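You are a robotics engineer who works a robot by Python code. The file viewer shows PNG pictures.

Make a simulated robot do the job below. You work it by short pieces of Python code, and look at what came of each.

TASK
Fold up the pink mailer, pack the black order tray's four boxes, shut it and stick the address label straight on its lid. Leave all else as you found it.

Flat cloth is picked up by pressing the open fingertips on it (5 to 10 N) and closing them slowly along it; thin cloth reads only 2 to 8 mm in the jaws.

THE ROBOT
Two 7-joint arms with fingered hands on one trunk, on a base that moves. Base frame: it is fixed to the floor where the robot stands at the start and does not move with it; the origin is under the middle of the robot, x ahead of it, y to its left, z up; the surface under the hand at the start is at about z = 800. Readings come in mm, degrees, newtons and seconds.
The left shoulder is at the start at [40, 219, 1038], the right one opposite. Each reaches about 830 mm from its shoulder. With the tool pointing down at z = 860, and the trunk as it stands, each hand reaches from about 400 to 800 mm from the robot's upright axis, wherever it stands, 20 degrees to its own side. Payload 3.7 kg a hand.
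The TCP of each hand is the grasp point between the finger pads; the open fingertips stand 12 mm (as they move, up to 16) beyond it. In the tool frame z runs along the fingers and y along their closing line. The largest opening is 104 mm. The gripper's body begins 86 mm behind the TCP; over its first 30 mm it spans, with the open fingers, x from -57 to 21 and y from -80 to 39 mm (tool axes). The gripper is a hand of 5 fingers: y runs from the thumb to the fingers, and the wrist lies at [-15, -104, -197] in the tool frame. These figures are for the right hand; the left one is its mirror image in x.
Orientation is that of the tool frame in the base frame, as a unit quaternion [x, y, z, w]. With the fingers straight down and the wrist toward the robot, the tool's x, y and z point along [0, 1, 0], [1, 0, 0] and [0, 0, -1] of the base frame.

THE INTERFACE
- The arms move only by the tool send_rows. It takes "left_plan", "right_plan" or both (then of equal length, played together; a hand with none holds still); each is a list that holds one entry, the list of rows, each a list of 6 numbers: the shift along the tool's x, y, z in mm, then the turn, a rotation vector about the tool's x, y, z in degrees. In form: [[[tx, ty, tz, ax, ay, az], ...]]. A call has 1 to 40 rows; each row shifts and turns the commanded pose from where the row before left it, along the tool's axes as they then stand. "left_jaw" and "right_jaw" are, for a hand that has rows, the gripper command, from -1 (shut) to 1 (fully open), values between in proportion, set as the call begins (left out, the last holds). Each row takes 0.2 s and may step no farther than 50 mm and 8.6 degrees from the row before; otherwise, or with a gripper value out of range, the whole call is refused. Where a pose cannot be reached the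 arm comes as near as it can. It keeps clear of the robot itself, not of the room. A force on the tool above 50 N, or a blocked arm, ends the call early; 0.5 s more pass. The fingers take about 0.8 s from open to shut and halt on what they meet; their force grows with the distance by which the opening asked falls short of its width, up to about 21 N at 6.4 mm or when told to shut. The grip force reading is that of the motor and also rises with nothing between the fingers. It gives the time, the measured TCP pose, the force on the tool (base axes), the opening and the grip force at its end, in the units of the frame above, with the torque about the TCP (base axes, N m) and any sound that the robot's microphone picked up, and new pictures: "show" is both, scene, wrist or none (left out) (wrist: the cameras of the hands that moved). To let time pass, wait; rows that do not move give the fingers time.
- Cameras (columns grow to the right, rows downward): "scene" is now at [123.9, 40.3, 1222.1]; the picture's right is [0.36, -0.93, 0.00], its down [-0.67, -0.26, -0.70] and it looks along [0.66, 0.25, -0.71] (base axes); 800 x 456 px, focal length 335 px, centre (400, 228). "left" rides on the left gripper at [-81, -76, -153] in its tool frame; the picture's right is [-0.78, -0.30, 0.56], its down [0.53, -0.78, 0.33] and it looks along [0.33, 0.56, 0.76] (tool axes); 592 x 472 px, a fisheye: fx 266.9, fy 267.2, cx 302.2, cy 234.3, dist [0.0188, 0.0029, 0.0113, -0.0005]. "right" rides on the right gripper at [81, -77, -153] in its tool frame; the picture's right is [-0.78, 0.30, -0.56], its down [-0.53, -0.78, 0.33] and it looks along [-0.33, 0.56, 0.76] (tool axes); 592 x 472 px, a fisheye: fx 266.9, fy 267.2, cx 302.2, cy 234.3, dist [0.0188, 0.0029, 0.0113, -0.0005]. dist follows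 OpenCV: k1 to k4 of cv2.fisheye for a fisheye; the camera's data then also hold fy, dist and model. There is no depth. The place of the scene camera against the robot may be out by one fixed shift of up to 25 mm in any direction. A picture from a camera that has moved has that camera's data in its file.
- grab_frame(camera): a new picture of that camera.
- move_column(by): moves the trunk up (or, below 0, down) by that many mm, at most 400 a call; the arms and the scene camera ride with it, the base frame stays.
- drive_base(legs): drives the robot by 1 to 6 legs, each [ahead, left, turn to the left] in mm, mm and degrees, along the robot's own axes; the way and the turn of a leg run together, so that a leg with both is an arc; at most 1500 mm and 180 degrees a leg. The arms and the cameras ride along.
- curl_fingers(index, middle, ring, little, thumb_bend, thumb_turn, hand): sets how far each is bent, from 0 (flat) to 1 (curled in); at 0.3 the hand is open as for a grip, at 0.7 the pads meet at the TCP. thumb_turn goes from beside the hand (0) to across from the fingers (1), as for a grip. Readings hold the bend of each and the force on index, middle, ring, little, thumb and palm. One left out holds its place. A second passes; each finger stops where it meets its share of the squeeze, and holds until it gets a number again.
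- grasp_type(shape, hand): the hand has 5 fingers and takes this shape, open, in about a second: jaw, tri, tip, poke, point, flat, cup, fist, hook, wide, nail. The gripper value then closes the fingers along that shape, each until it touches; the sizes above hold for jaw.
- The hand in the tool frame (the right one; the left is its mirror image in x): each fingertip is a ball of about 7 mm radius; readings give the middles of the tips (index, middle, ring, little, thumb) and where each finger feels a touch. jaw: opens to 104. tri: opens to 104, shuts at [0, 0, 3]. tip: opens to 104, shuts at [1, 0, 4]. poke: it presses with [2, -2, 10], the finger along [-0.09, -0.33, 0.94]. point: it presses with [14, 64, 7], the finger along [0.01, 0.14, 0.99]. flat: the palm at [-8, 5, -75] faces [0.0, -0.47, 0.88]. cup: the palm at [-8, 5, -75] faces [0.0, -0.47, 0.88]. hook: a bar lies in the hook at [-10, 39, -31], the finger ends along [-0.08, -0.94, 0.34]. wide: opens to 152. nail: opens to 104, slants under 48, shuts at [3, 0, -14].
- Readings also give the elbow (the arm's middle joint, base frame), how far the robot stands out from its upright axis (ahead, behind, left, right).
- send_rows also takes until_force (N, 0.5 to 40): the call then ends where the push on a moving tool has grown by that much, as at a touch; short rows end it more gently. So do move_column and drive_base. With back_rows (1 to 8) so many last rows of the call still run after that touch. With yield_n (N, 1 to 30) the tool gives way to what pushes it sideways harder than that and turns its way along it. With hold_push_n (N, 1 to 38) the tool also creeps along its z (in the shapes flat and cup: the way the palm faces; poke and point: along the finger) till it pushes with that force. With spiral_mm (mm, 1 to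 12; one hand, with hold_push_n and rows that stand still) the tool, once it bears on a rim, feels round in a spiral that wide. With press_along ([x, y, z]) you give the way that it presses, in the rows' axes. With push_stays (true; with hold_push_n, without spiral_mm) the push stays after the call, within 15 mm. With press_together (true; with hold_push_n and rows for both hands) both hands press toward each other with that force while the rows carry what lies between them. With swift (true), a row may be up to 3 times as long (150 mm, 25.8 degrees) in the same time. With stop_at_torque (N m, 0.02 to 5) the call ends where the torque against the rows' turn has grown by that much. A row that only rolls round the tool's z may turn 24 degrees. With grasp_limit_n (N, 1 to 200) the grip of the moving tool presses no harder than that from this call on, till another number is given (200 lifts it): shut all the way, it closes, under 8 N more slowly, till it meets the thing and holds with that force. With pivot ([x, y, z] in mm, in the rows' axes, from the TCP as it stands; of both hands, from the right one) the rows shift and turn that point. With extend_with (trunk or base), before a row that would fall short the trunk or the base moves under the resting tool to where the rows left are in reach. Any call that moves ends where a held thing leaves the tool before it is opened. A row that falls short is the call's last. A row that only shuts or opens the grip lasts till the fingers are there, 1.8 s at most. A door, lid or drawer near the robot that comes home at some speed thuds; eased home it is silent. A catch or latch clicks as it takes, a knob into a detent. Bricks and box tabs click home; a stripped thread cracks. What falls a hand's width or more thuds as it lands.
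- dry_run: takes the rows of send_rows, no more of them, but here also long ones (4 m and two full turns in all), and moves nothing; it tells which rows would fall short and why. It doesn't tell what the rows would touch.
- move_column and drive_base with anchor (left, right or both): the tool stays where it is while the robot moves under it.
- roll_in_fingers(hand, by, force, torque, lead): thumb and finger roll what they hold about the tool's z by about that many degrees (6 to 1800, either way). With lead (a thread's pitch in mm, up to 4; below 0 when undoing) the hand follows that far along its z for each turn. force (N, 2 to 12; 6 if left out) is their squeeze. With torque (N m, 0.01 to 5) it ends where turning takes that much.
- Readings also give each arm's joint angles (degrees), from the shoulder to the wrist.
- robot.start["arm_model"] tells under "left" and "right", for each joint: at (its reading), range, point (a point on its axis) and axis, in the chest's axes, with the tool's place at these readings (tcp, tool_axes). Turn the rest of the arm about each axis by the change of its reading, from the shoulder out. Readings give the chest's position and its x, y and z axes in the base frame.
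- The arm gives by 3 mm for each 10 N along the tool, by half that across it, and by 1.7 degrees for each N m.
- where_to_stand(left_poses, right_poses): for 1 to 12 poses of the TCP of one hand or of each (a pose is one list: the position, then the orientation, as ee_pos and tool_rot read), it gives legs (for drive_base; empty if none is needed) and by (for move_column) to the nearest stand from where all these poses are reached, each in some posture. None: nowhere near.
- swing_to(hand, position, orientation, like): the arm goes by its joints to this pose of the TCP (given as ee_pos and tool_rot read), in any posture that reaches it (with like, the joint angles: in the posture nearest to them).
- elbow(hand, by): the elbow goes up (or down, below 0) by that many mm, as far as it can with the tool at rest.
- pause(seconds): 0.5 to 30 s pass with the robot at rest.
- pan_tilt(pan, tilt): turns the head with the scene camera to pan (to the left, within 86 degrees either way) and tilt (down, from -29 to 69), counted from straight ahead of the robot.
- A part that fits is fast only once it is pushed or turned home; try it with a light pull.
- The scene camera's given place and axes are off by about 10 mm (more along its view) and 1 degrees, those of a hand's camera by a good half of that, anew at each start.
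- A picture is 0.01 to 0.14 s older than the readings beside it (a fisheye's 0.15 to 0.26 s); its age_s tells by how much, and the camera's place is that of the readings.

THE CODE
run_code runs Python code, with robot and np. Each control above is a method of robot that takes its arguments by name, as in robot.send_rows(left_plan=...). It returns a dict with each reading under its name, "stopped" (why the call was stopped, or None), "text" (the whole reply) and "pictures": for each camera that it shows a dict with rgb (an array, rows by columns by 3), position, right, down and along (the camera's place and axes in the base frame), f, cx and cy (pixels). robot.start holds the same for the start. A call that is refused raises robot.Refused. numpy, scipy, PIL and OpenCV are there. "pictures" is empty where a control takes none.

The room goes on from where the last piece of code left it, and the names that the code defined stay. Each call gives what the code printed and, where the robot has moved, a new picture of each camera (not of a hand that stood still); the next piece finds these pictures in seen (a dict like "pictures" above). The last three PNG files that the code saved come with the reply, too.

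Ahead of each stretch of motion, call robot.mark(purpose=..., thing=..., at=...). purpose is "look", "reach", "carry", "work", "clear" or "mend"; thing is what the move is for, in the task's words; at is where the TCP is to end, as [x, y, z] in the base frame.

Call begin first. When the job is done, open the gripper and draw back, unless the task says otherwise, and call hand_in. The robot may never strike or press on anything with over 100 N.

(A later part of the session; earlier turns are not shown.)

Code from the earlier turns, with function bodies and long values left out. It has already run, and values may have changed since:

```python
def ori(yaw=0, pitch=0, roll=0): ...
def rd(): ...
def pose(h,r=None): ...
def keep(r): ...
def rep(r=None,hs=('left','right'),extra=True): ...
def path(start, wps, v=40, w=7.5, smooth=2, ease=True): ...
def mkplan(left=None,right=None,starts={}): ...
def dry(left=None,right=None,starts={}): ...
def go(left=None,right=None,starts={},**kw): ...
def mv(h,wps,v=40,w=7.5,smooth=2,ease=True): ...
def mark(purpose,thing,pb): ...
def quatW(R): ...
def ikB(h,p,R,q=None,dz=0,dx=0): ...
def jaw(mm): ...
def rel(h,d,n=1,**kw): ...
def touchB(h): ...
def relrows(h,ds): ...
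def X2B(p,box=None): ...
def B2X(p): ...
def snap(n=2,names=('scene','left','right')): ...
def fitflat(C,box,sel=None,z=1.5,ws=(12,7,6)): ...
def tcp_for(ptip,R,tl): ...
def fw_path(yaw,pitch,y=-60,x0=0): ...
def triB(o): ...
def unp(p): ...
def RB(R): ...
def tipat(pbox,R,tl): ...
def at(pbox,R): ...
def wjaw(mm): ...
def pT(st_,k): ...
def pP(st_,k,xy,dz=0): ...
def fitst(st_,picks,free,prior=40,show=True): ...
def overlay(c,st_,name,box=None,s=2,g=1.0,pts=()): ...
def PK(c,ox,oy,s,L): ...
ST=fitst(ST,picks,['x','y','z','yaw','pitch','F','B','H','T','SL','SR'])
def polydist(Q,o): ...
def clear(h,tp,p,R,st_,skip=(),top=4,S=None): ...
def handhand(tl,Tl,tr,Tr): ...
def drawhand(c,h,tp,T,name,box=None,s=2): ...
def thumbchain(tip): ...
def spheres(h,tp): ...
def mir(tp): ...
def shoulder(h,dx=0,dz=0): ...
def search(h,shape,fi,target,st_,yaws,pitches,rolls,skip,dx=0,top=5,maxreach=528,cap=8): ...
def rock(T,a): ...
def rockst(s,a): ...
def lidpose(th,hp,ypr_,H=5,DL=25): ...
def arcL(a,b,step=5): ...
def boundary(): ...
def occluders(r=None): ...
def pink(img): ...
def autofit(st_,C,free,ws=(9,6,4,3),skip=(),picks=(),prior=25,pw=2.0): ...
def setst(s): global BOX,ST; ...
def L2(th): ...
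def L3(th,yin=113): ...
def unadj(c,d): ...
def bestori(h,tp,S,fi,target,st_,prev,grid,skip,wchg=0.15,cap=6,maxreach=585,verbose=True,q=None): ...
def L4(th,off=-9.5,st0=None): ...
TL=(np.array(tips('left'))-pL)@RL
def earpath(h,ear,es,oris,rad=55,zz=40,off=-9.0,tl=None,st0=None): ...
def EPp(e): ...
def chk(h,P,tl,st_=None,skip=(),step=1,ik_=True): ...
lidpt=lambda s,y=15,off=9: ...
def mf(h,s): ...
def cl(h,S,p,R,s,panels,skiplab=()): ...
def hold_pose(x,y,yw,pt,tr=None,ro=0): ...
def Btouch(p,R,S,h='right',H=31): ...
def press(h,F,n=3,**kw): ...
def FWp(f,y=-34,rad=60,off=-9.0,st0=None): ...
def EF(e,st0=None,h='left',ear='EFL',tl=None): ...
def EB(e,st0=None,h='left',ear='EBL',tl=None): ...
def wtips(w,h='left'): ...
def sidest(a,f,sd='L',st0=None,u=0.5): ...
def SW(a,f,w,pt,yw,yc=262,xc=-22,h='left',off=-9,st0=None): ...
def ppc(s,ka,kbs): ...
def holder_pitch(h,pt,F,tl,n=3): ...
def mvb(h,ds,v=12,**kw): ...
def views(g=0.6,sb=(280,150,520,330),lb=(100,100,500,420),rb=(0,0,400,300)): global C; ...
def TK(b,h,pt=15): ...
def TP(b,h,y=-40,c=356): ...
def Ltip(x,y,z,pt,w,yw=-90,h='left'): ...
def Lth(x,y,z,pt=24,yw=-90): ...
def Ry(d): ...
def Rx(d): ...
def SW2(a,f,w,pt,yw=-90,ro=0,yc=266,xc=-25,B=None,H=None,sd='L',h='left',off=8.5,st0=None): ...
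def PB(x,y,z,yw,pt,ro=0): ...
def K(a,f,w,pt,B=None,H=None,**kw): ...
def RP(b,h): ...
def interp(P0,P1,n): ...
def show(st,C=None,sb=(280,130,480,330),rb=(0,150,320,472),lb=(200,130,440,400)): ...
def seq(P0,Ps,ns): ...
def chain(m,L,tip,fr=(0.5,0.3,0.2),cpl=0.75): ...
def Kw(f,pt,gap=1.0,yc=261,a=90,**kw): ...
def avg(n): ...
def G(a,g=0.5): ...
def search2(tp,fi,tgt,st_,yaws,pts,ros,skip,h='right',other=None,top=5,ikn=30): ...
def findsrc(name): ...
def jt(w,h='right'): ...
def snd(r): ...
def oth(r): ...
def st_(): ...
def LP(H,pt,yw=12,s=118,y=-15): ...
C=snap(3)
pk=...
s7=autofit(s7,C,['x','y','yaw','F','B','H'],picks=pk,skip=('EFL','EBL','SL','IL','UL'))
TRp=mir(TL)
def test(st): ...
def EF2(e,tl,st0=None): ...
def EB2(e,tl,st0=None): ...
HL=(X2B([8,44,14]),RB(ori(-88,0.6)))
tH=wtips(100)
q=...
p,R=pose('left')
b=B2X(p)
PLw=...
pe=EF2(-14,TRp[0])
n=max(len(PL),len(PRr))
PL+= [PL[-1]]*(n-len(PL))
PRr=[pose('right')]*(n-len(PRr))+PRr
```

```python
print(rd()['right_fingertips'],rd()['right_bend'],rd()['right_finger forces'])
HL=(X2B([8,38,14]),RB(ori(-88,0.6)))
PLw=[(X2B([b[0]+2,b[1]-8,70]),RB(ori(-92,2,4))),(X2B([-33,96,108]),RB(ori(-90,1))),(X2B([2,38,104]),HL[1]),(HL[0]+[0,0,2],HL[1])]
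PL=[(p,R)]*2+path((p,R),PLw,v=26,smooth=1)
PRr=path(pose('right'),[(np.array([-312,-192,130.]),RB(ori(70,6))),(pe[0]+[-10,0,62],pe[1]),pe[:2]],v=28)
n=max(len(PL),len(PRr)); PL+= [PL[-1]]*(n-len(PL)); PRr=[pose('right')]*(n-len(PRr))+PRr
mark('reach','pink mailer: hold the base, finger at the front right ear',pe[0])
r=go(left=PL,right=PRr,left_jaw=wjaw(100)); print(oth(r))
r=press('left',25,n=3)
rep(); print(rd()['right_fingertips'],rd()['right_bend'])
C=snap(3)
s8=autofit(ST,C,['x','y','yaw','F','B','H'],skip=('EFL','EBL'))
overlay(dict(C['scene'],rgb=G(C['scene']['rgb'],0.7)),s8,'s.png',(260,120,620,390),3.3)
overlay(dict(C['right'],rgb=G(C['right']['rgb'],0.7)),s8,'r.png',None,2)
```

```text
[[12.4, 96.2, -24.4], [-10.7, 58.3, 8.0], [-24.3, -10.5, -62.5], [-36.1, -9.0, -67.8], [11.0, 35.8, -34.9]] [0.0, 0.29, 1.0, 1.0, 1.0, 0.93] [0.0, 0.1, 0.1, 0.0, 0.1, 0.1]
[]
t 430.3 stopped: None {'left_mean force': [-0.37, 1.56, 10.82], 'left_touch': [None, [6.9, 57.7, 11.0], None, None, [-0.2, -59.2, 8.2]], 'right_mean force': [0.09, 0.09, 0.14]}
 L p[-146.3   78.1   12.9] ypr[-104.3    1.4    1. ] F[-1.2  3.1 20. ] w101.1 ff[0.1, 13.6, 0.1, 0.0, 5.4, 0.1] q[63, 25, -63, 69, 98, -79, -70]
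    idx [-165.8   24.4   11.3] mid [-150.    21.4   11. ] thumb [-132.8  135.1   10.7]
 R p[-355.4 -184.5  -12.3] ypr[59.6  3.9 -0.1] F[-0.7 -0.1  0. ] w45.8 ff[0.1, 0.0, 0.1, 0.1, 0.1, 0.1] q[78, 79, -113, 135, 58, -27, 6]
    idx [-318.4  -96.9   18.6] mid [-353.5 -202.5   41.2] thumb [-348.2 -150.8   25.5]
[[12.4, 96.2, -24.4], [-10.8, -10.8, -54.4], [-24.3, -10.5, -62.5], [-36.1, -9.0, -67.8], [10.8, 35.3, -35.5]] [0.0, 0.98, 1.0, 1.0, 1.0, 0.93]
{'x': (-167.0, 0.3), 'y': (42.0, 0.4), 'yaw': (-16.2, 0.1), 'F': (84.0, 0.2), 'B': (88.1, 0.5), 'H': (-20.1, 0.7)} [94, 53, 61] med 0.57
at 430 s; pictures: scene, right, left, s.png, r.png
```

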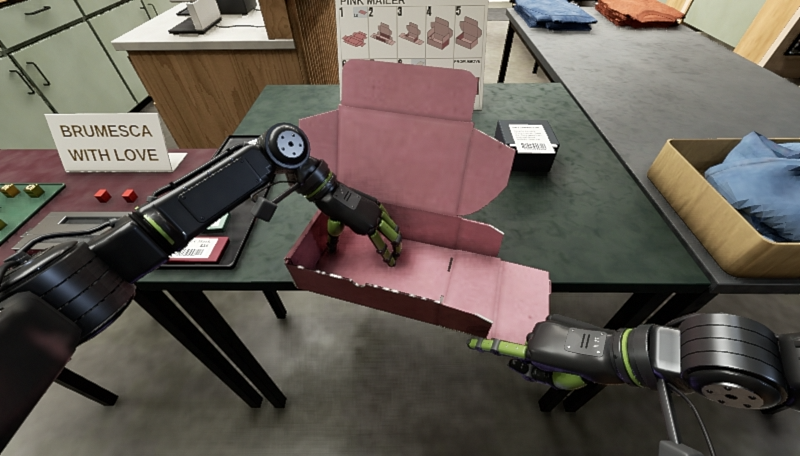

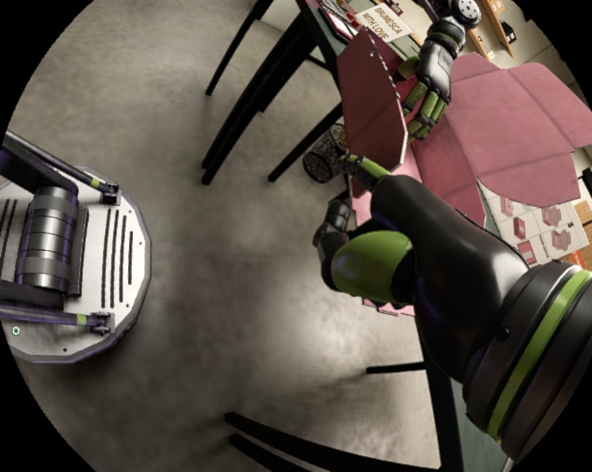

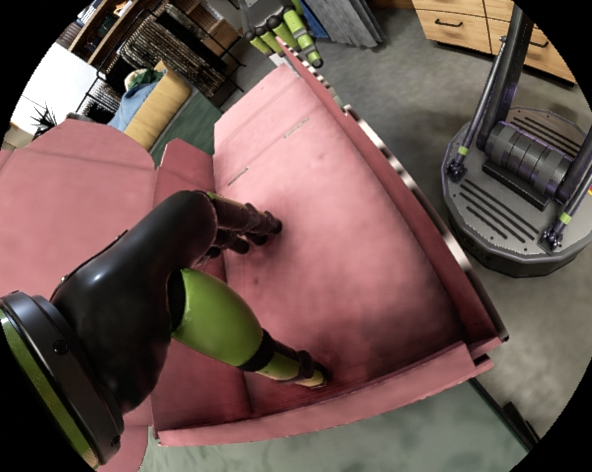

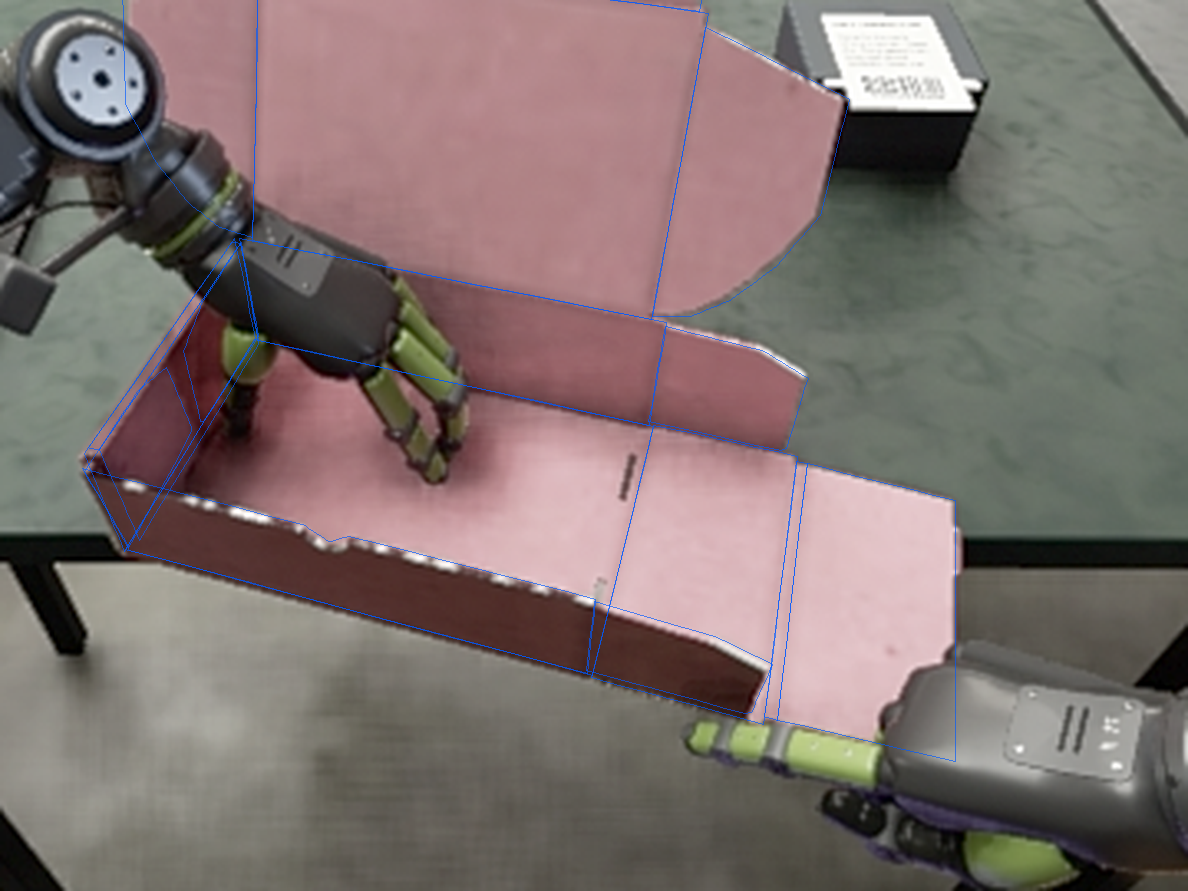

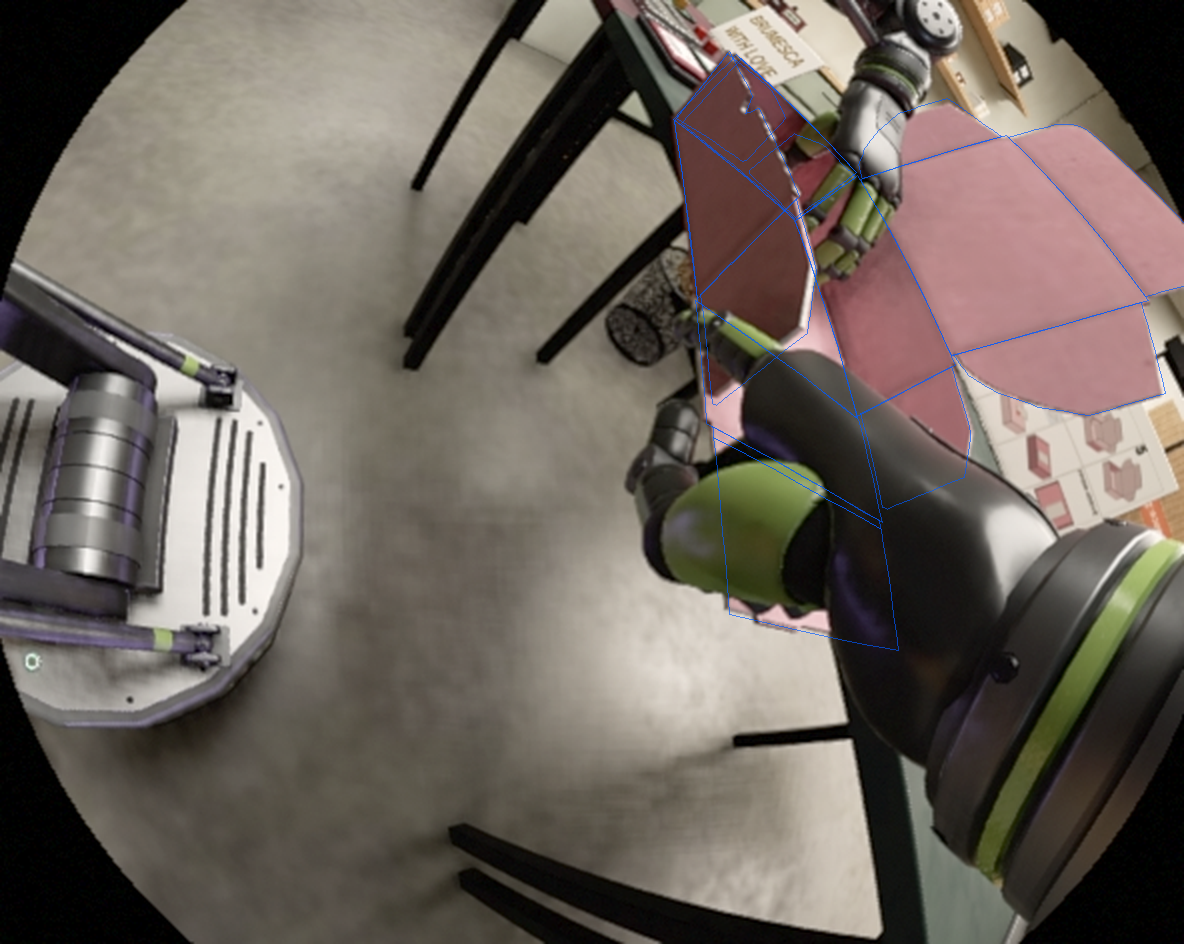

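```python
setst(s8); TRp=np.array(rd()['right_fingertips']); tH=np.array(rd()['left_fingertips']); HL=pose('left')
es=[-4,10,25,40,55,70,85,100,115,130,142]
ks=[EF2(e,TRp[0]) for e in es]
for e,k in zip(es,ks): print(e,clear('right',TRp,k[0],k[1],dict(k[2],EFR=max(e,0)),[('EFR',['i3'])],3))
mark('work','fold the front right ear in',ks[-1][0])
P=path(pose('right'),[k[:2] for k in ks[:6]],v=13)
r=go(right=P); st_()
C=snap(2)
overlay(dict(C['scene'],rgb=G(C['scene']['rgb'],0.7)),ks[5][2],'s.png',(380,200,620,390),4)
```

```text
-4 [(4.7, 'EFR', 'i2'), (15.0, 'SR', 'i3'), (15.1, 'IR', 'r1')]
10 [(2.8, 'EFR', 'i2'), (12.3, 'SR', 'i3'), (14.4, 'IR', 'm1')]
25 [(5.5, 'EFR', 'i2'), (12.4, 'IR', 't2'), (14.5, 'SR', 'i3')]
40 [(7.8, 'EFR', 'i2'), (15.5, 'IR', 't2'), (16.5, 'SR', 'i3')]
55 [(9.6, 'EFR', 'i2'), (18.2, 'IR', 't2'), (18.3, 'SR', 'i3')]
70 [(10.9, 'EFR', 'i2'), (19.8, 'SR', 'i3'), (20.6, 'IR', 't2')]
85 [(11.4, 'EFR', 'i2'), (21.0, 'SR', 'i3'), (22.6, 'IR', 't2')]
100 [(11.4, 'EFR', 'i2'), (21.7, 'base', 'i3'), (22.0, 'SR', 'i3')]
115 [(10.6, 'EFR', 'i2'), (22.0, 'base', 'i3'), (25.3, 'SR', 't2')]
130 [(9.3, 'EFR', 'i2'), (21.9, 'base', 'i3'), (26.0, 'SR', 't2')]
142 [(7.9, 'EFR', 'i2'), (21.5, 'base', 'i3'), (26.3, 'SR', 't2')]
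w 94.9 ffL [0.0, 14.3, 0.0, 0.0, 9.6, 0.0] touch [None, 58.6, None, None, -63.3] FL [-1.0, 6.0, 23.9] FR [0.5, -0.1, 0.5] ffR [0.6, 0.0, 0.0, 0.1, 0.1, 0.0] []
at 434 s; pictures: scene, right, left, s.png
```

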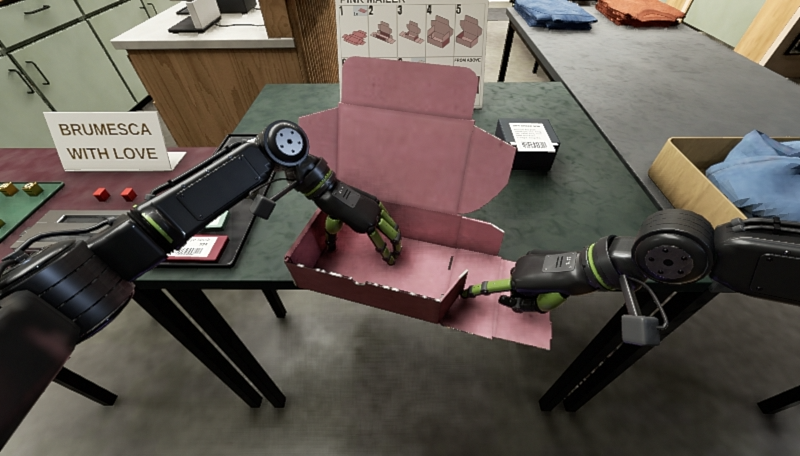

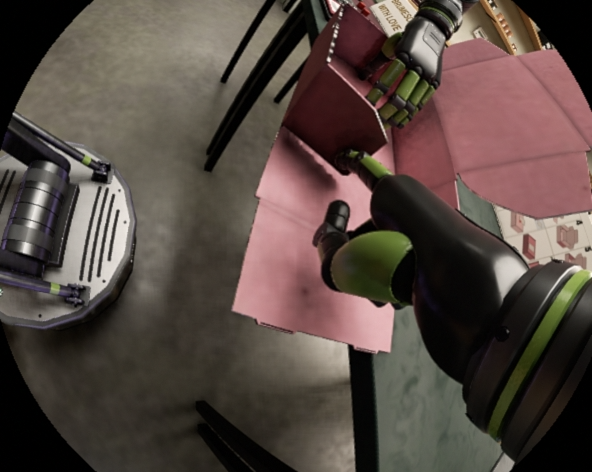

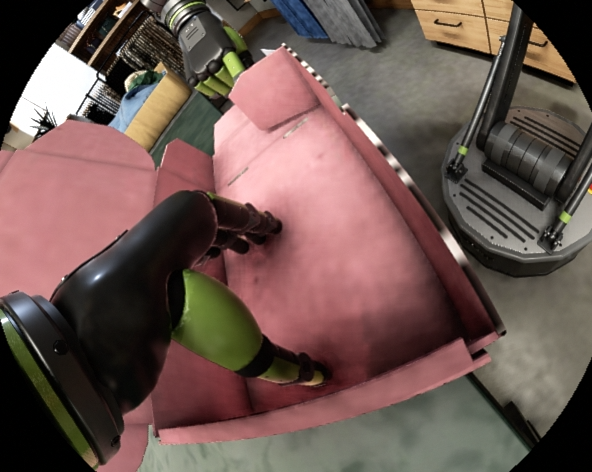

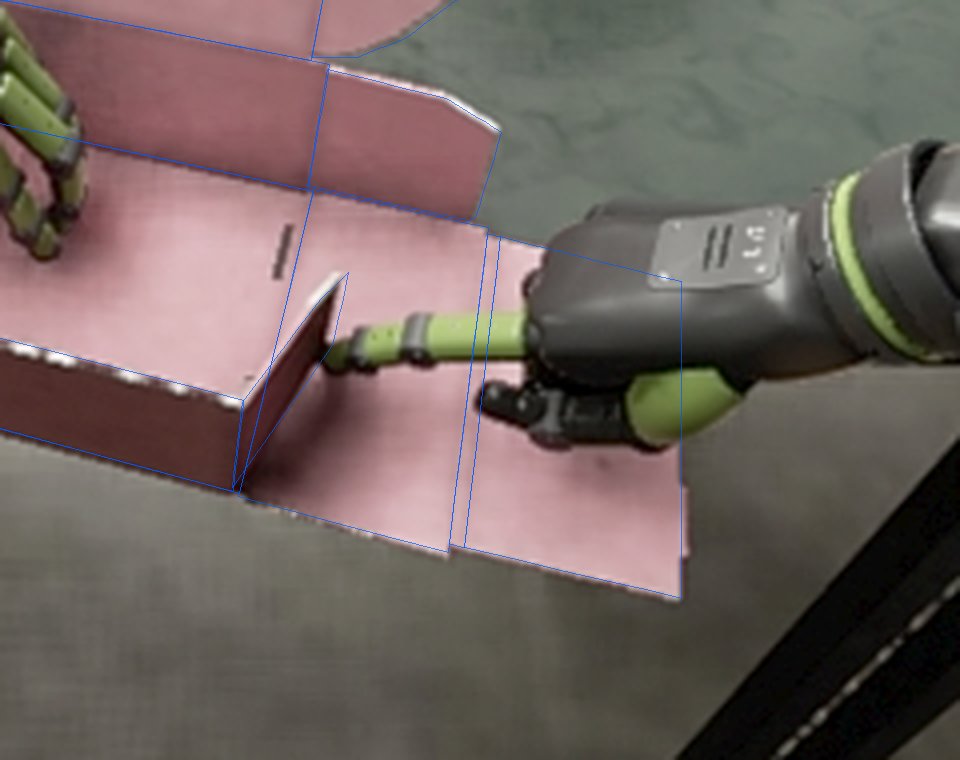

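```python
es=[85,100,115,130,146]; ks2=[EF2(e,TRp[0]) for e in es]
r=go(right=path(ks[5][:2],[k[:2] for k in ks2],v=14),starts={'right':ks[5][:2]}); st_()
C=snap(2)
overlay(dict(C['scene'],rgb=G(C['scene']['rgb'],0.7)),ks2[-1][2],'s0.png',(360,200,600,390),4)
def tipP(x,y,z,yw,pt=0):
    R=RB(ori(yw,pt,0)); return (X2B([x,y,z])-R@TRp[0],R)
pb=EB2(-14,TRp[0]); print(np.round(B2X(pb[0]+pb[1]@TRp[0])))
wps=[tipP(-25,-125,30,88,-2),tipP(0,-190,34,92),tipP(50,-228,36,97),tipP(104,-222,32,100),pb[:2]]
P=path(ks2[-1][:2],wps,v=26)
chk('right',P,TRp,dict(ST,EFR=85),ik_=True)
```

```text
w 95.0 ffL [0.0, 15.1, 0.1, 0.1, 9.2, 0.0] touch [None, 60.0, None, None, -63.1] FL [-2.2, 4.9, 24.4] FR [-0.2, -0.4, -1.0] ffR [0.5, 0.1, 0.0, 0.0, 0.1, 0.0] []
[ 104. -175.   27.]
0 [-246. -128.   12.] [(-8.8, 'EFR', 'i1'), (21.1, 'base', 'i3')] e   0 a  0 mar  31 q[ 66.  54. -80. 113.  83. -55. -17.] e
1 [-245. -153.   10.] [(-6.1, 'EFR', 'i2'), (21.0, 'base', 'i3')] e   0 a  0 mar  32 q[ 58.  57. -70. 112.  84. -57. -23.] e
2 [-243. -177.    9.] [(0.2, 'EFR', 'i3'), (21.6, 'SR', 'i3')] e   0 a  0 mar  34 q[ 53.  59. -64. 110.  88. -59. -30.] e
3 [-238. -202.    9.] [(22.1, 'EFR', 'i3'), (23.0, 'SR', 'i3')] e   0 a  0 mar  36 q[ 49.  61. -59. 108.  92. -60. -38.] e
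4 [-233. -226.   10.] [(23.9, 'IR', 't2'), (24.4, 'SR', 'i3')] e   0 a  0 mar  40 q[ 46.  62. -54. 104.  96. -63. -45.] e
5 [-222. -247.   10.] [(24.4, 'IR', 't2'), (25.4, 'SR', 'i3')] e   0 a  0 mar  45 q[ 45.  61. -51.  99.  98. -66. -52.] e
6 [-206. -266.   11.] [(26.1, 'IR', 'i3'), (26.2, 'UR', 'i3')] e   0 a  0 mar  44 q[ 46.  60. -49.  93. 100. -71. -58.] e
7 [-188. -283.   11.] [(26.7, 'IR', 'i3'), (27.0, 'table', 't2')] e   0 a  0 mar  41 q[ 49.  57. -50.  86. 102. -74. -64.] e
8 [-166. -291.   10.] [(24.6, 'EBR', 'i3'), (25.6, 'IR', 'i3')] e   0 a  0 mar  38 q[ 53.  54. -51.  78. 102. -77. -69.] e
9 [-142. -295.    9.] [(20.6, 'EBR', 'i3'), (24.3, 'table', 't2')] e   0 a  0 mar  35 q[ 57.  50. -53.  69. 102. -80. -74.] e
10 [-125. -287.    7.] [(18.4, 'EBR', 'i3'), (22.2, 'table', 't2')] e   0 a  0 mar  34 q[ 59.  46. -55.  63. 102. -81. -75.] e
11 [-118. -263.    4.] [(14.2, 'EBR', 'i3'), (19.8, 'table', 't2')] e   0 a  0 mar  36 q[ 60.  43. -55.  63. 100. -79. -73.] e
12 [-114. -252.    3.] [(14.2, 'EBR', 'i3'), (18.5, 'table', 't2')] e   0 a  0 mar  36 q[ 60.  42. -56.  63. 100. -79. -72.] e
at 437 s; pictures: scene, right, s0.png
```

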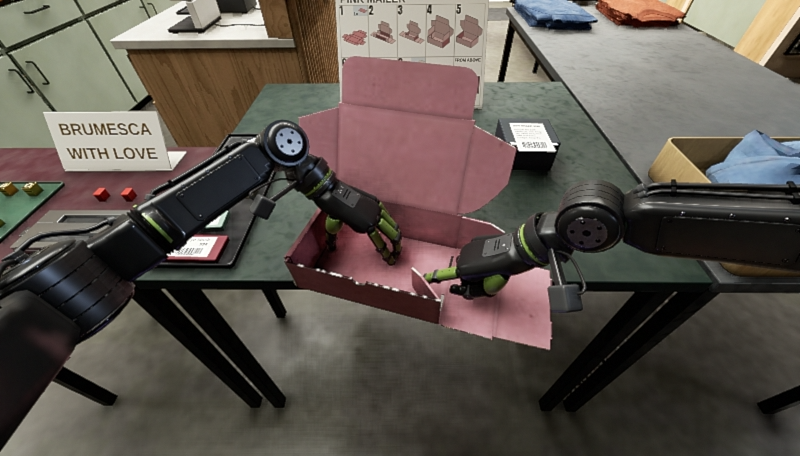

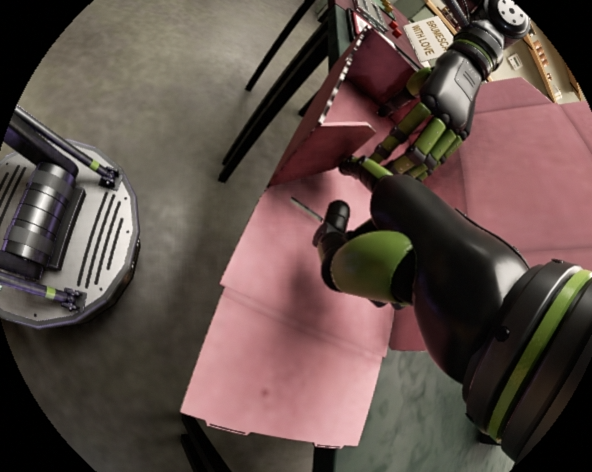

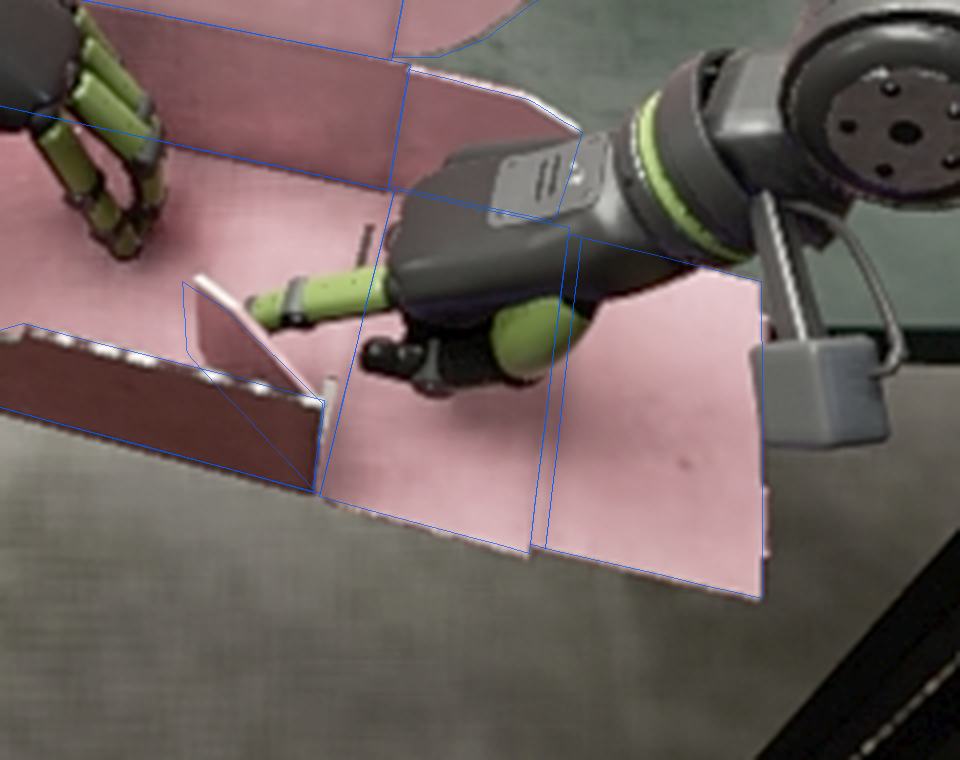

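```python
kx=EF2(153,TRp[0])
P=[kx[:2],kx[:2]]+path(kx[:2],wps,v=26)
mark('reach','back right ear of the pink mailer',pb[0])
r=go(right=P,starts={'right':ks2[-1][:2]}); st_()
C=snap(3)
s9=autofit(dict(ST,EFR=78),C,['x','y','yaw','F','B','H','EFR'],skip=('EFL','EBL'))
overlay(dict(C['scene'],rgb=G(C['scene']['rgb'],0.7)),s9,'s.png',(380,170,620,370),4)
overlay(dict(C['right'],rgb=G(C['right']['rgb'],0.7)),s9,'r.png',None,2)
```

```text
w 95.0 ffL [0.1, 15.9, 0.1, 0.0, 8.7, 0.1] touch [None, 59.5, None, None, -62.7] FL [-1.5, 5.6, 25.0] FR [1.2, 0.1, -0.9] ffR [0.1, 0.1, 0.0, 0.0, 0.1, 0.0] []
{'x': (-172.3, 0.5), 'y': (43.7, 0.3), 'yaw': (-16.2, 0.1), 'F': (88.8, 0.4), 'B': (83.5, 0.5), 'H': (-15.0, 0.7), 'EFR': (39.0, 3.5)} [106, 51, 79] med 0.7
at 440 s; pictures: scene, right, s.png, r.png
```

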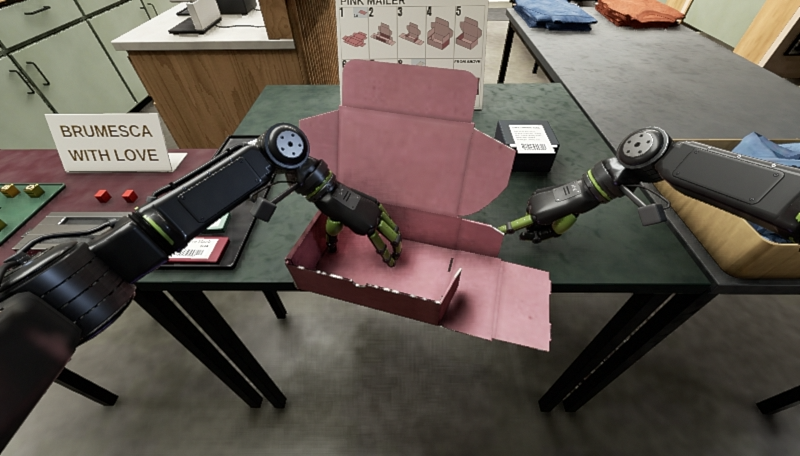

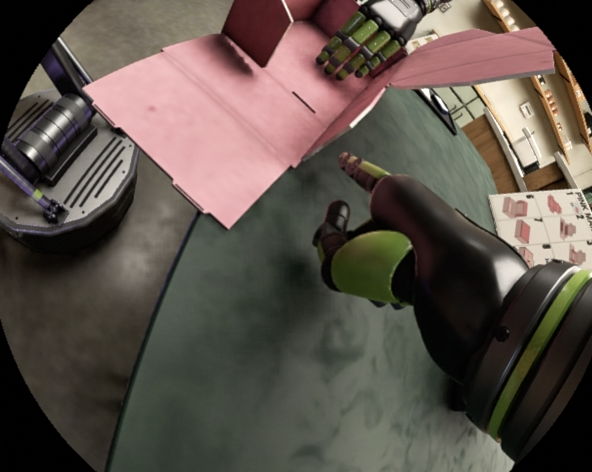

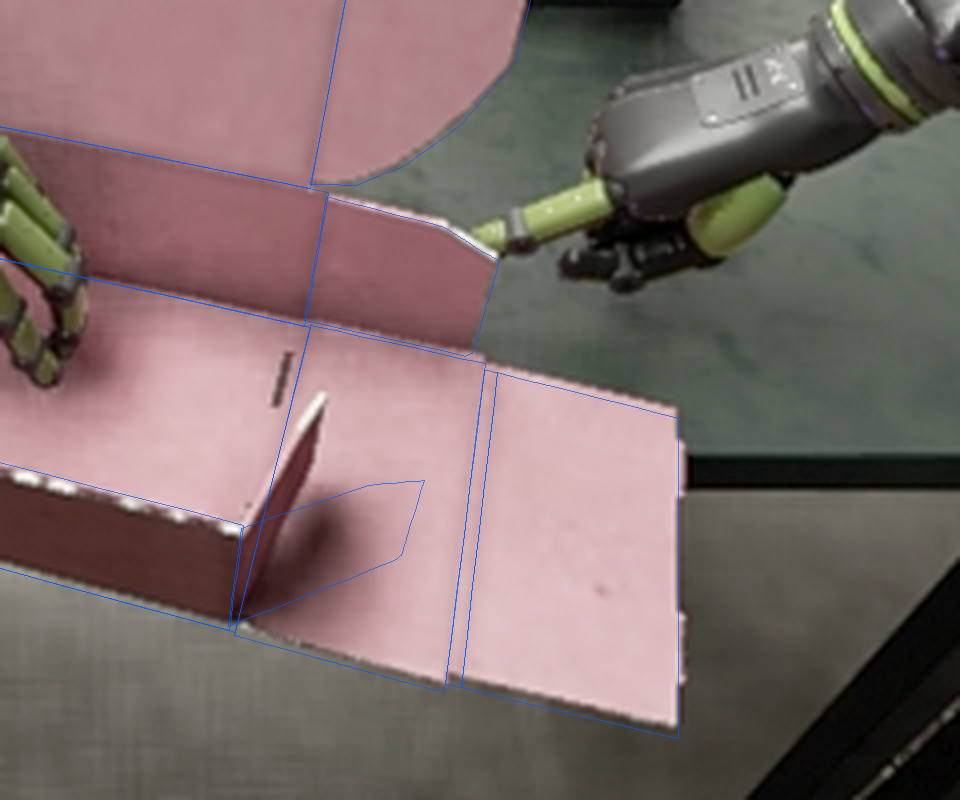

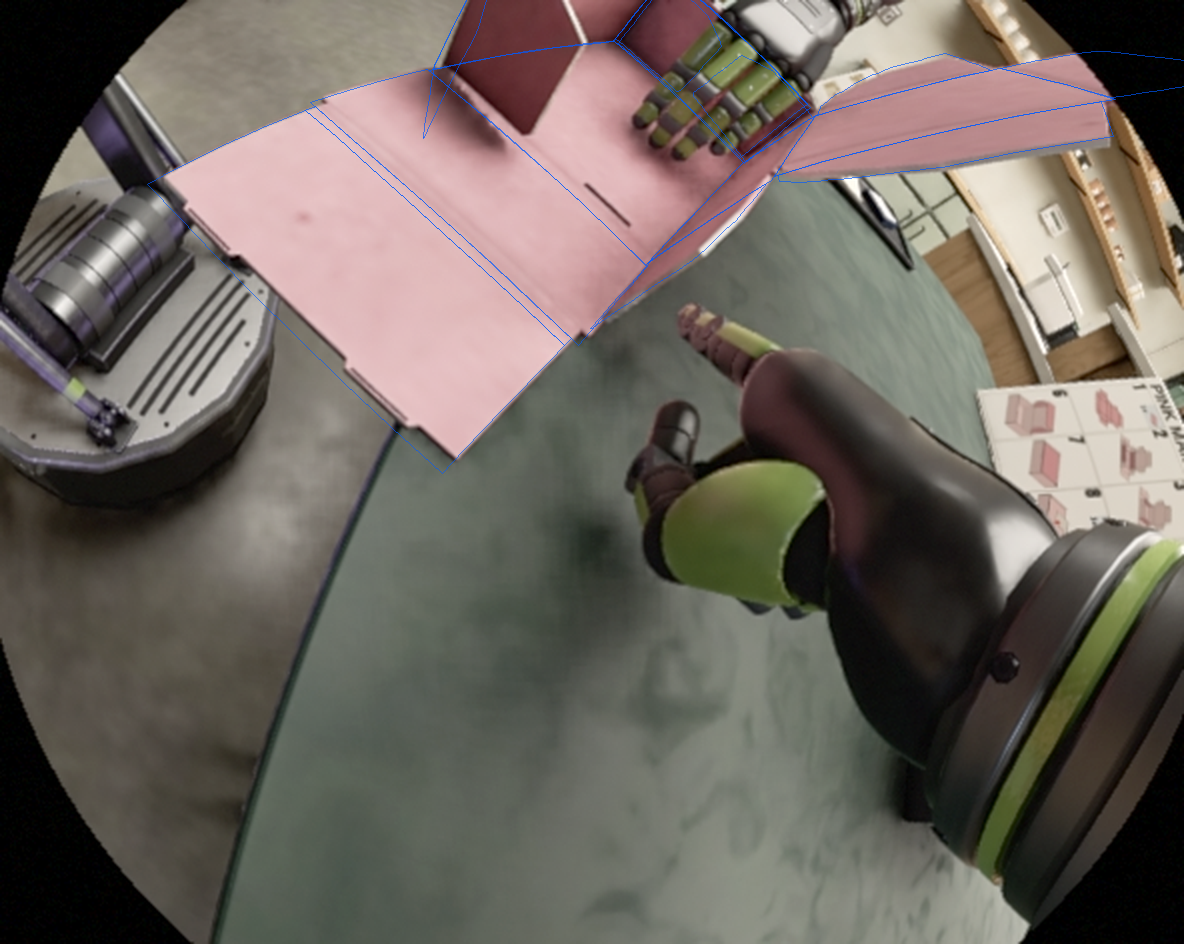

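```python
setst(dict(ST,EFR=77,B=86,H=-18))
def EB2(e,tl,st0=None):
    return earpath('right','EBR',[e],[(np.interp(e,[0,60,150],[100,92,82]),0,0)],rad=np.interp(e,[0,60,150],[56,55,57]),zz=np.interp(e,[0,60,142],[26,23,22]),tl=tl,st0=st0)[0]
es=[-4,10,25,40,55,70,85,100,115,130,142,152]
ks=[EB2(e,TRp[0]) for e in es]
for e,k in zip(es,ks): print(e,clear('right',TRp,k[0],k[1],dict(k[2],EBR=max(e,0)),[('EBR',['i3'])],3),handhand(tH,HL,TRp,k[:2])[0])
mark('work','fold the back right ear in',ks[-1][0])
r=go(right=path(pose('right'),[k[:2] for k in ks[:6]],v=13)); st_()
C=snap(2)
overlay(dict(C['scene'],rgb=G(C['scene']['rgb'],0.7)),ks[5][2],'s.png',(380,170,620,370),4)
```

```text
-4 [(5.3, 'EBR', 'i2'), (18.3, 'table', 't2'), (21.3, 'SR', 'i3')] 152.6
10 [(3.2, 'EBR', 'i2'), (18.5, 'SR', 'i3'), (18.8, 'table', 't2')] 149.9
25 [(5.8, 'EBR', 'i2'), (17.8, 'IR', 't2'), (18.8, 'SR', 'i3')] 144.1
40 [(8.0, 'EBR', 'i2'), (17.9, 'IR', 't2'), (18.9, 'SR', 'i3')] 135.0
55 [(9.9, 'EBR', 'i2'), (18.0, 'IR', 't2'), (19.0, 'SR', 'i3')] 124.0
70 [(11.2, 'EBR', 'i2'), (18.2, 'IR', 't2'), (19.2, 'SR', 'i3')] 111.4
85 [(11.8, 'EBR', 'i2'), (18.5, 'IR', 't2'), (19.4, 'SR', 'i3')] 97.5
100 [(11.9, 'EBR', 'i2'), (18.4, 'SR', 't2'), (18.4, 'UR', 't2')] 82.8
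115 [(11.2, 'EBR', 'i2'), (18.1, 'SR', 't2'), (18.3, 'DR', 'palm')] 68.1
130 [(7.8, 'DR', 'palm'), (9.9, 'EBR', 'i2'), (17.5, 'SR', 't2')] 54.9
142 [(0.3, 'DR', 'palm'), (8.4, 'EBR', 'i2'), (16.9, 'SR', 't2')] 46.9
152 [(-4.1, 'DR', 'palm'), (6.9, 'EBR', 'i2'), (14.8, 'B', 'palm')] 42.7
w 95.8 ffL [0.1, 17.9, 0.0, 0.1, 6.9, 0.0] touch [None, 60.0, None, None, -63.2] FL [-1.1, 5.6, 26.4] FR [0.2, -0.5, 0.1] ffR [0.8, 0.0, 0.1, 0.1, 0.0, 0.0] []
at 443 s; pictures: scene, right, s.png
```

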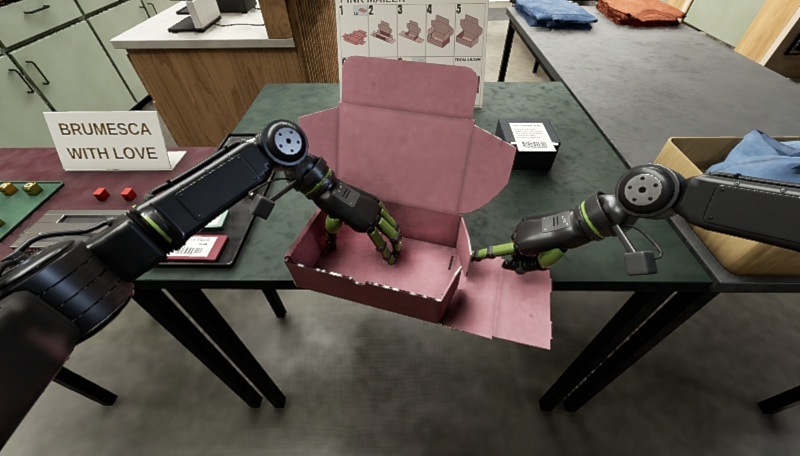

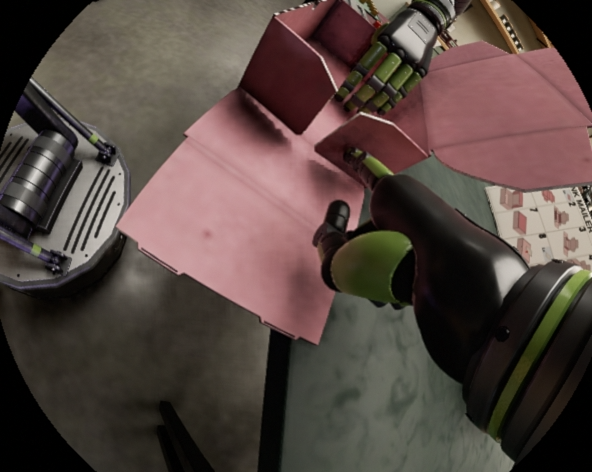

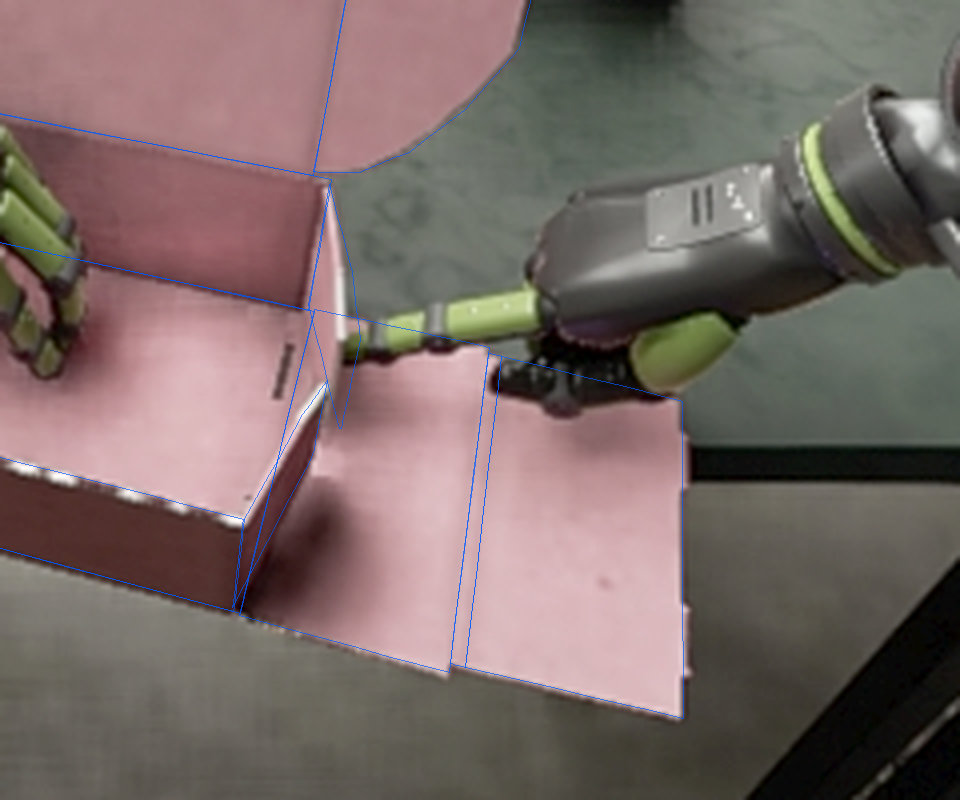

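```python
for n in ['EB2','SW','go','path','chk','clear','snap','show','overlay','st_','rep','press','rel','PB','mark','search2','sidest']:
    try:
        print(findsrc(n))
    except Exception as e:
        print(n,'ERR',e)
print(ST)
```

```text
[(111, "def EB2(e): return earpath('left','EBL',[e],[(np.interp(e,[80,142],[-85,-76]),np.interp(e,[80,142],[3,2]),0)],rad=58,zz=np.interp(e,[80,110,142],[26,18,17]),tl=np.array([-10,100,-30.]))[0]\n"), (198, "def EB2(e,tl,st0=None):\n    return earpath('right','EBR',[e],[(np.interp(e,[0,60,142],[100,90,78]),np.interp(e,[0,40,142],[0,0,0]),0)],rad=58,zz=np.interp(e,[0,60,142],[26,23,22]),tl=tl,st0=st0)[0]\n"), (204, "def EB2(e,tl,st0=None):\n    return earpath('right','EBR',[e],[(np.interp(e,[0,60,150],[100,92,82]),0,0)],rad=np.interp(e,[0,60,150],[56,55,57]),zz=np.interp(e,[0,60,142],[26,23,22]),tl=tl,st0=st0)[0]\n")]
[(112, "def SW(a,f,w,pt,yw,yc=262,xc=-22,h='left',off=-9,st0=None):\n    sg=1 if h=='left' else -1; sd='L' if h=='left' else 'R'\n    s=sidest(a,f,sd,st0); R=RB(ori(sg*yw,pt,0)); t=wtips(w,h)\n    return pP(s,'I'+sd,(xc,sg*yc),off)-R@t[1],R,s,t\n"), (113, "def SW(a,f,w,pt,yw,yc=262,xc=-22,h='left',off=-9,st0=None):\n    sg=1 if h=='left' else -1; sd='L' if h=='left' else 'R'\n    s=sidest(a,f,sd,st0); R=RB(ori(sg*yw,pt,0)); t=wtips(w,h)\n    return pP(s,'I'+sd,(xc,sg*yc),off)-R@t[1],R,s,t\n")]
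[(12, 'def go(left=None,right=None,starts={},**kw):\n    return keep(robot.send_rows(**mkplan(left,right,starts),**kw))\n')]
[(12, 'def path(start,wps,v=40,w=7.5,smooth=2,ease=True):\n    # dense polyline through waypoints, corners rounded, eased at both ends; one pose per row\n    K=[start]+list(wps); c=[0]\n    for a,b in zip(K,K[1:]): c.append(c[-1]+max(np.linalg.norm(np.array(b[0])-a[0])/v,np.degrees(Rot.from_matrix(a[1].T@b[1]).magnitude())/w,1e-3))\n    c=np.array(c); L=c[-1]; n=max(int(np.ceil(L+(1.0 if ease and L>1 else 0))),1)\n    sp=np.ones(n)\n    if ease and n>2: sp[0]=sp[-1]=0.5\n    s=np.minimum(np.cumsum(sp)/sp.sum()*L,L); P=np.array([k[0] for k in K],float); sl=Slerp(c,Rot.from_matrix([k[1] for k in K]))\n    out=[]\n    for t in s:\n        hw=min(smooth*0.25,t,L-t); tt=np.clip(t+np.linspace(-hw,hw,5),0,L)\n        out.append((np.array([np.interp(tt,c,P[:,i]).mean() for i in range(3)]),sl(tt).mean().as_matrix()))\n    return out\n')]
[(91, "def chk(h,P,tl,st_=None,skip=(),step=1,ik_=True):\n    S=spheres(h,tl); q=None\n    for i,(p,R) in enumerate(P):\n        t=''\n        if ik_: q,t=ikB(h,p,R,q)\n        if i%step==0 or i==len(P)-1: print(i,p.round(0),clear(h,tl,p,R,st_ or ST,skip,2,S),t[:58])\n")]
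[(44, "def clear(h,tp,p,R,st_,skip=(),top=4,S=None):\n    S,lab=S or spheres(h,tp); P=S[:,:3]@R.T+p; out=[]\n    for k,o in OUT.items():\n        Rk,t=pT(st_,k); Q=(P-t)@Rk; d=np.hypot(polydist(Q[:,:2],np.array(o,float)),Q[:,2]+0.8)-S[:,3]-0.8\n        for sk in skip:\n            if sk[0] in(k,'*'): d=np.where(np.isin(lab,sk[1]),999,d)\n        i=d.argmin(); out.append((round(float(d[i]),1),k,str(lab[i])))\n    for k,(a,b) in OBST.items():\n        d=np.linalg.norm(np.maximum(0,np.maximum(a-P,P-b)),axis=1)-S[:,3]\n        for sk in skip:\n            if sk[0] in(k,): d=np.where(np.isin(lab,sk[1]),999,d)\n        i=d.argmin(); out.append((round(float(d[i]),1),k,str(lab[i])))\n    return sorted(out)[:top]\n")]
[(22, "def snap(n=2,names=('scene','left','right')): return {c:cam(avg(c,n),c) for c in names}\n")]
[(143, "def show(st,C=None,sb=(280,130,480,330),rb=(0,150,320,472),lb=(200,130,440,400)):\n    C=C or globals()['C']\n    overlay(C['scene'],st,'s.png',sb,1000/(sb[2]-sb[0]))\n    overlay(C['right'],st,'r.png',rb,960/(rb[2]-rb[0]))\n    overlay(C['left'],st,'l.png',lb,960/(lb[2]-lb[0]))\n")]
[(42, "def overlay(c,st_,name,box=None,s=2,g=1.0,pts=()):\n    im=Image.fromarray(gam(c['rgb'],g)); box=box or (0,0,im.width,im.height); im=im.crop(box); im=im.resize((int(im.width*s),int(im.height*s)),Image.LANCZOS); D=ImageDraw.Draw(im,'RGBA')\n    if st_:\n      for k,o in OUT.items():\n        o=np.array(o+o[:1],float); q=np.concatenate([np.linspace(a,b,8) for a,b in zip(o,o[1:])])\n        uv=(proj(c,W(pP(st_,k,q)))-box[:2])*s; D.line([tuple(x) for x in uv],fill=(0,90,255,170),width=1)\n    for p_ in pts:\n        u,v=(proj(c,W(p_))-box[:2])*s; D.ellipse([u-4,v-4,u+4,v+4],outline=(255,255,0,255))\n    im.save(name)\n")]
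[(181, "def st_():\n    r=rd(); t=r['left_touch']; print('w',r['left_grip_width'],'ffL',r['left_finger forces'],'touch',[None if x is None else x[1] for x in t],'FR',r['right_wrist_force'],snd(r),[k for k in r.keys() if not k.startswith(('left','right'))][9:])\n"), (187, "def st_():\n    r=rd(); t=r['left_touch']; print('w',r['left_grip_width'],'ffL',r['left_finger forces'],'touch',[None if x is None else x[1] for x in t],'FL',r['left_wrist_force'],'FR',r['right_wrist_force'],'ffR',r['right_finger forces'],oth(r))\n")]
[(12, 'def rep(r=None,hs=(\'left\',\'right\'),extra=True):\n    r=r or rd()\n    print(\'t\',r[\'clock\'],\'stopped:\',r[\'stopped\'],{k:v for k,v in r.items() if any(s in k for s in(\'sound\',\'mean\',\'touch\',\'note\',\'push\'))})\n    for h in hs:\n        p,R=pose(h,r)\n        print(f" {h[0].upper()} p{p} ypr{ypr(R)} F{np.array(r[h+\'_wrist_force\'])@Rz(BA)} w{r[h+\'_grip_width\']} ff{r[h+\'_finger forces\']} q{np.round(r[h+\'_joint angles\']).astype(int).tolist()}")\n        if extra: t=tips(h,r); print(\'    idx\',t[0],\'mid\',t[1],\'thumb\',t[4])\n')]
[(97, "def press(h,F,n=3,**kw):\n    p,R=pose(h); d=(np.array([0,0,-1.0])@R).tolist()\n    return keep(robot.send_rows(**{h+'_plan':[[[0.]*6]*n]},hold_push_n=F,press_along=d,push_stays=True,**kw))\n")]
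[(16, "def rel(h,d,n=1,**kw):\n    p,R=pose(h); row=[float(x) for x in (np.array(d,float)/n)@R]+[0.,0.,0.]\n    return keep(robot.send_rows(**{h+'_plan':[[row]*n]},**kw))\n")]
[(136, 'def PB(x,y,z,yw,pt,ro=0): return (X2B([x,y,z]), RB(Ry(-ro)@ori(yw,pt,0)))\n')]
[(12, 'def mark(purpose,thing,pb): robot.mark(purpose=purpose,thing=thing,at=[float(x) for x in W(pb).round(0)])\n')]
[(159, "def search2(tp,fi,tgt,st_,yaws,pts,ros,skip,h='right',other=None,top=5,ikn=30):\n    S=spheres(h,tp); sh=shoulder(h); out=[]\n    if other is not None:\n        a,la=spheres('left' if h=='right' else 'right',other[0]); A=a[:,:3]@other[1][1].T+other[1][0]\n    for y in yaws:\n      for pt in pts:\n        for ro in ros:\n            R=RB(ori(y,pt,ro)); p=tgt-R@tp[fi]; d=np.linalg.norm(p+R@WR[h]-sh)\n            if d>585 or d<225: continue\n            hh=99\n            if other is not None:\n                Bq=S[0][:,:3]@R.T+p\n                hh=(np.linalg.norm(A[:,None]-Bq,axis=2)-a[:,3,None]-S[0][:,3]).min()\n                if hh<-3: continue\n            c=clear(h,tp,p,R,st_,skip,2,S); out.append((round(min(c[0][0],hh,12),1),-abs(ro)-abs(pt)*0.5,y,pt,ro,round(d),round(hh,1),c))\n    out.sort(reverse=True); n=0\n    for o in out[:ikn]:\n        R=RB(ori(*o[2:5])); q,t=ikB(h,tgt-R@tp[fi],R)\n        if t.startswith('e   0'):\n            print('  ',o[0],o[2:],t[:60]); n+=1\n            if n>=top: break\n")]
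[(112, "def sidest(a,f,sd='L',st0=None,u=0.5):\n    s=dict(st0 or ST); s['S'+sd]=a; s['U'+sd]=f*u; s['I'+sd]=f*(1-u)\n    if a>60:\n        for k in('EF','EB'): s[k+sd]=max(s[k+sd],min(a,88))\n    return s\n"), (113, "def sidest(a,f,sd='L',st0=None,u=0.5):\n    s=dict(st0 or ST); s['S'+sd]=a; s['U'+sd]=f*u; s['I'+sd]=f*(1-u)\n    if a>60:\n        for k in('EF','EB'): s[k+sd]=max(s[k+sd],min(a,88))\n    return s\n")]
{'x': -167.0361876134241, 'y': 42.03711605826, 'z': 2.0, 'yaw': -16.2283566678327, 'pitch': 0, 'roll': 0, 'F': 83.98152232597178, 'B': 86, 'H': -18, 'T': 0.0, 'EFL': 90, 'EBL': 90, 'DL': 14, 'SL': 90, 'UL': 85, 'IL': 95, 'EFR': 77, 'EBR': 0, 'DR': 1, 'SR': 0.0, 'UR': 0.0, 'IR': 0.0}
at 443 s; pictures: none, as the robot has not moved
```

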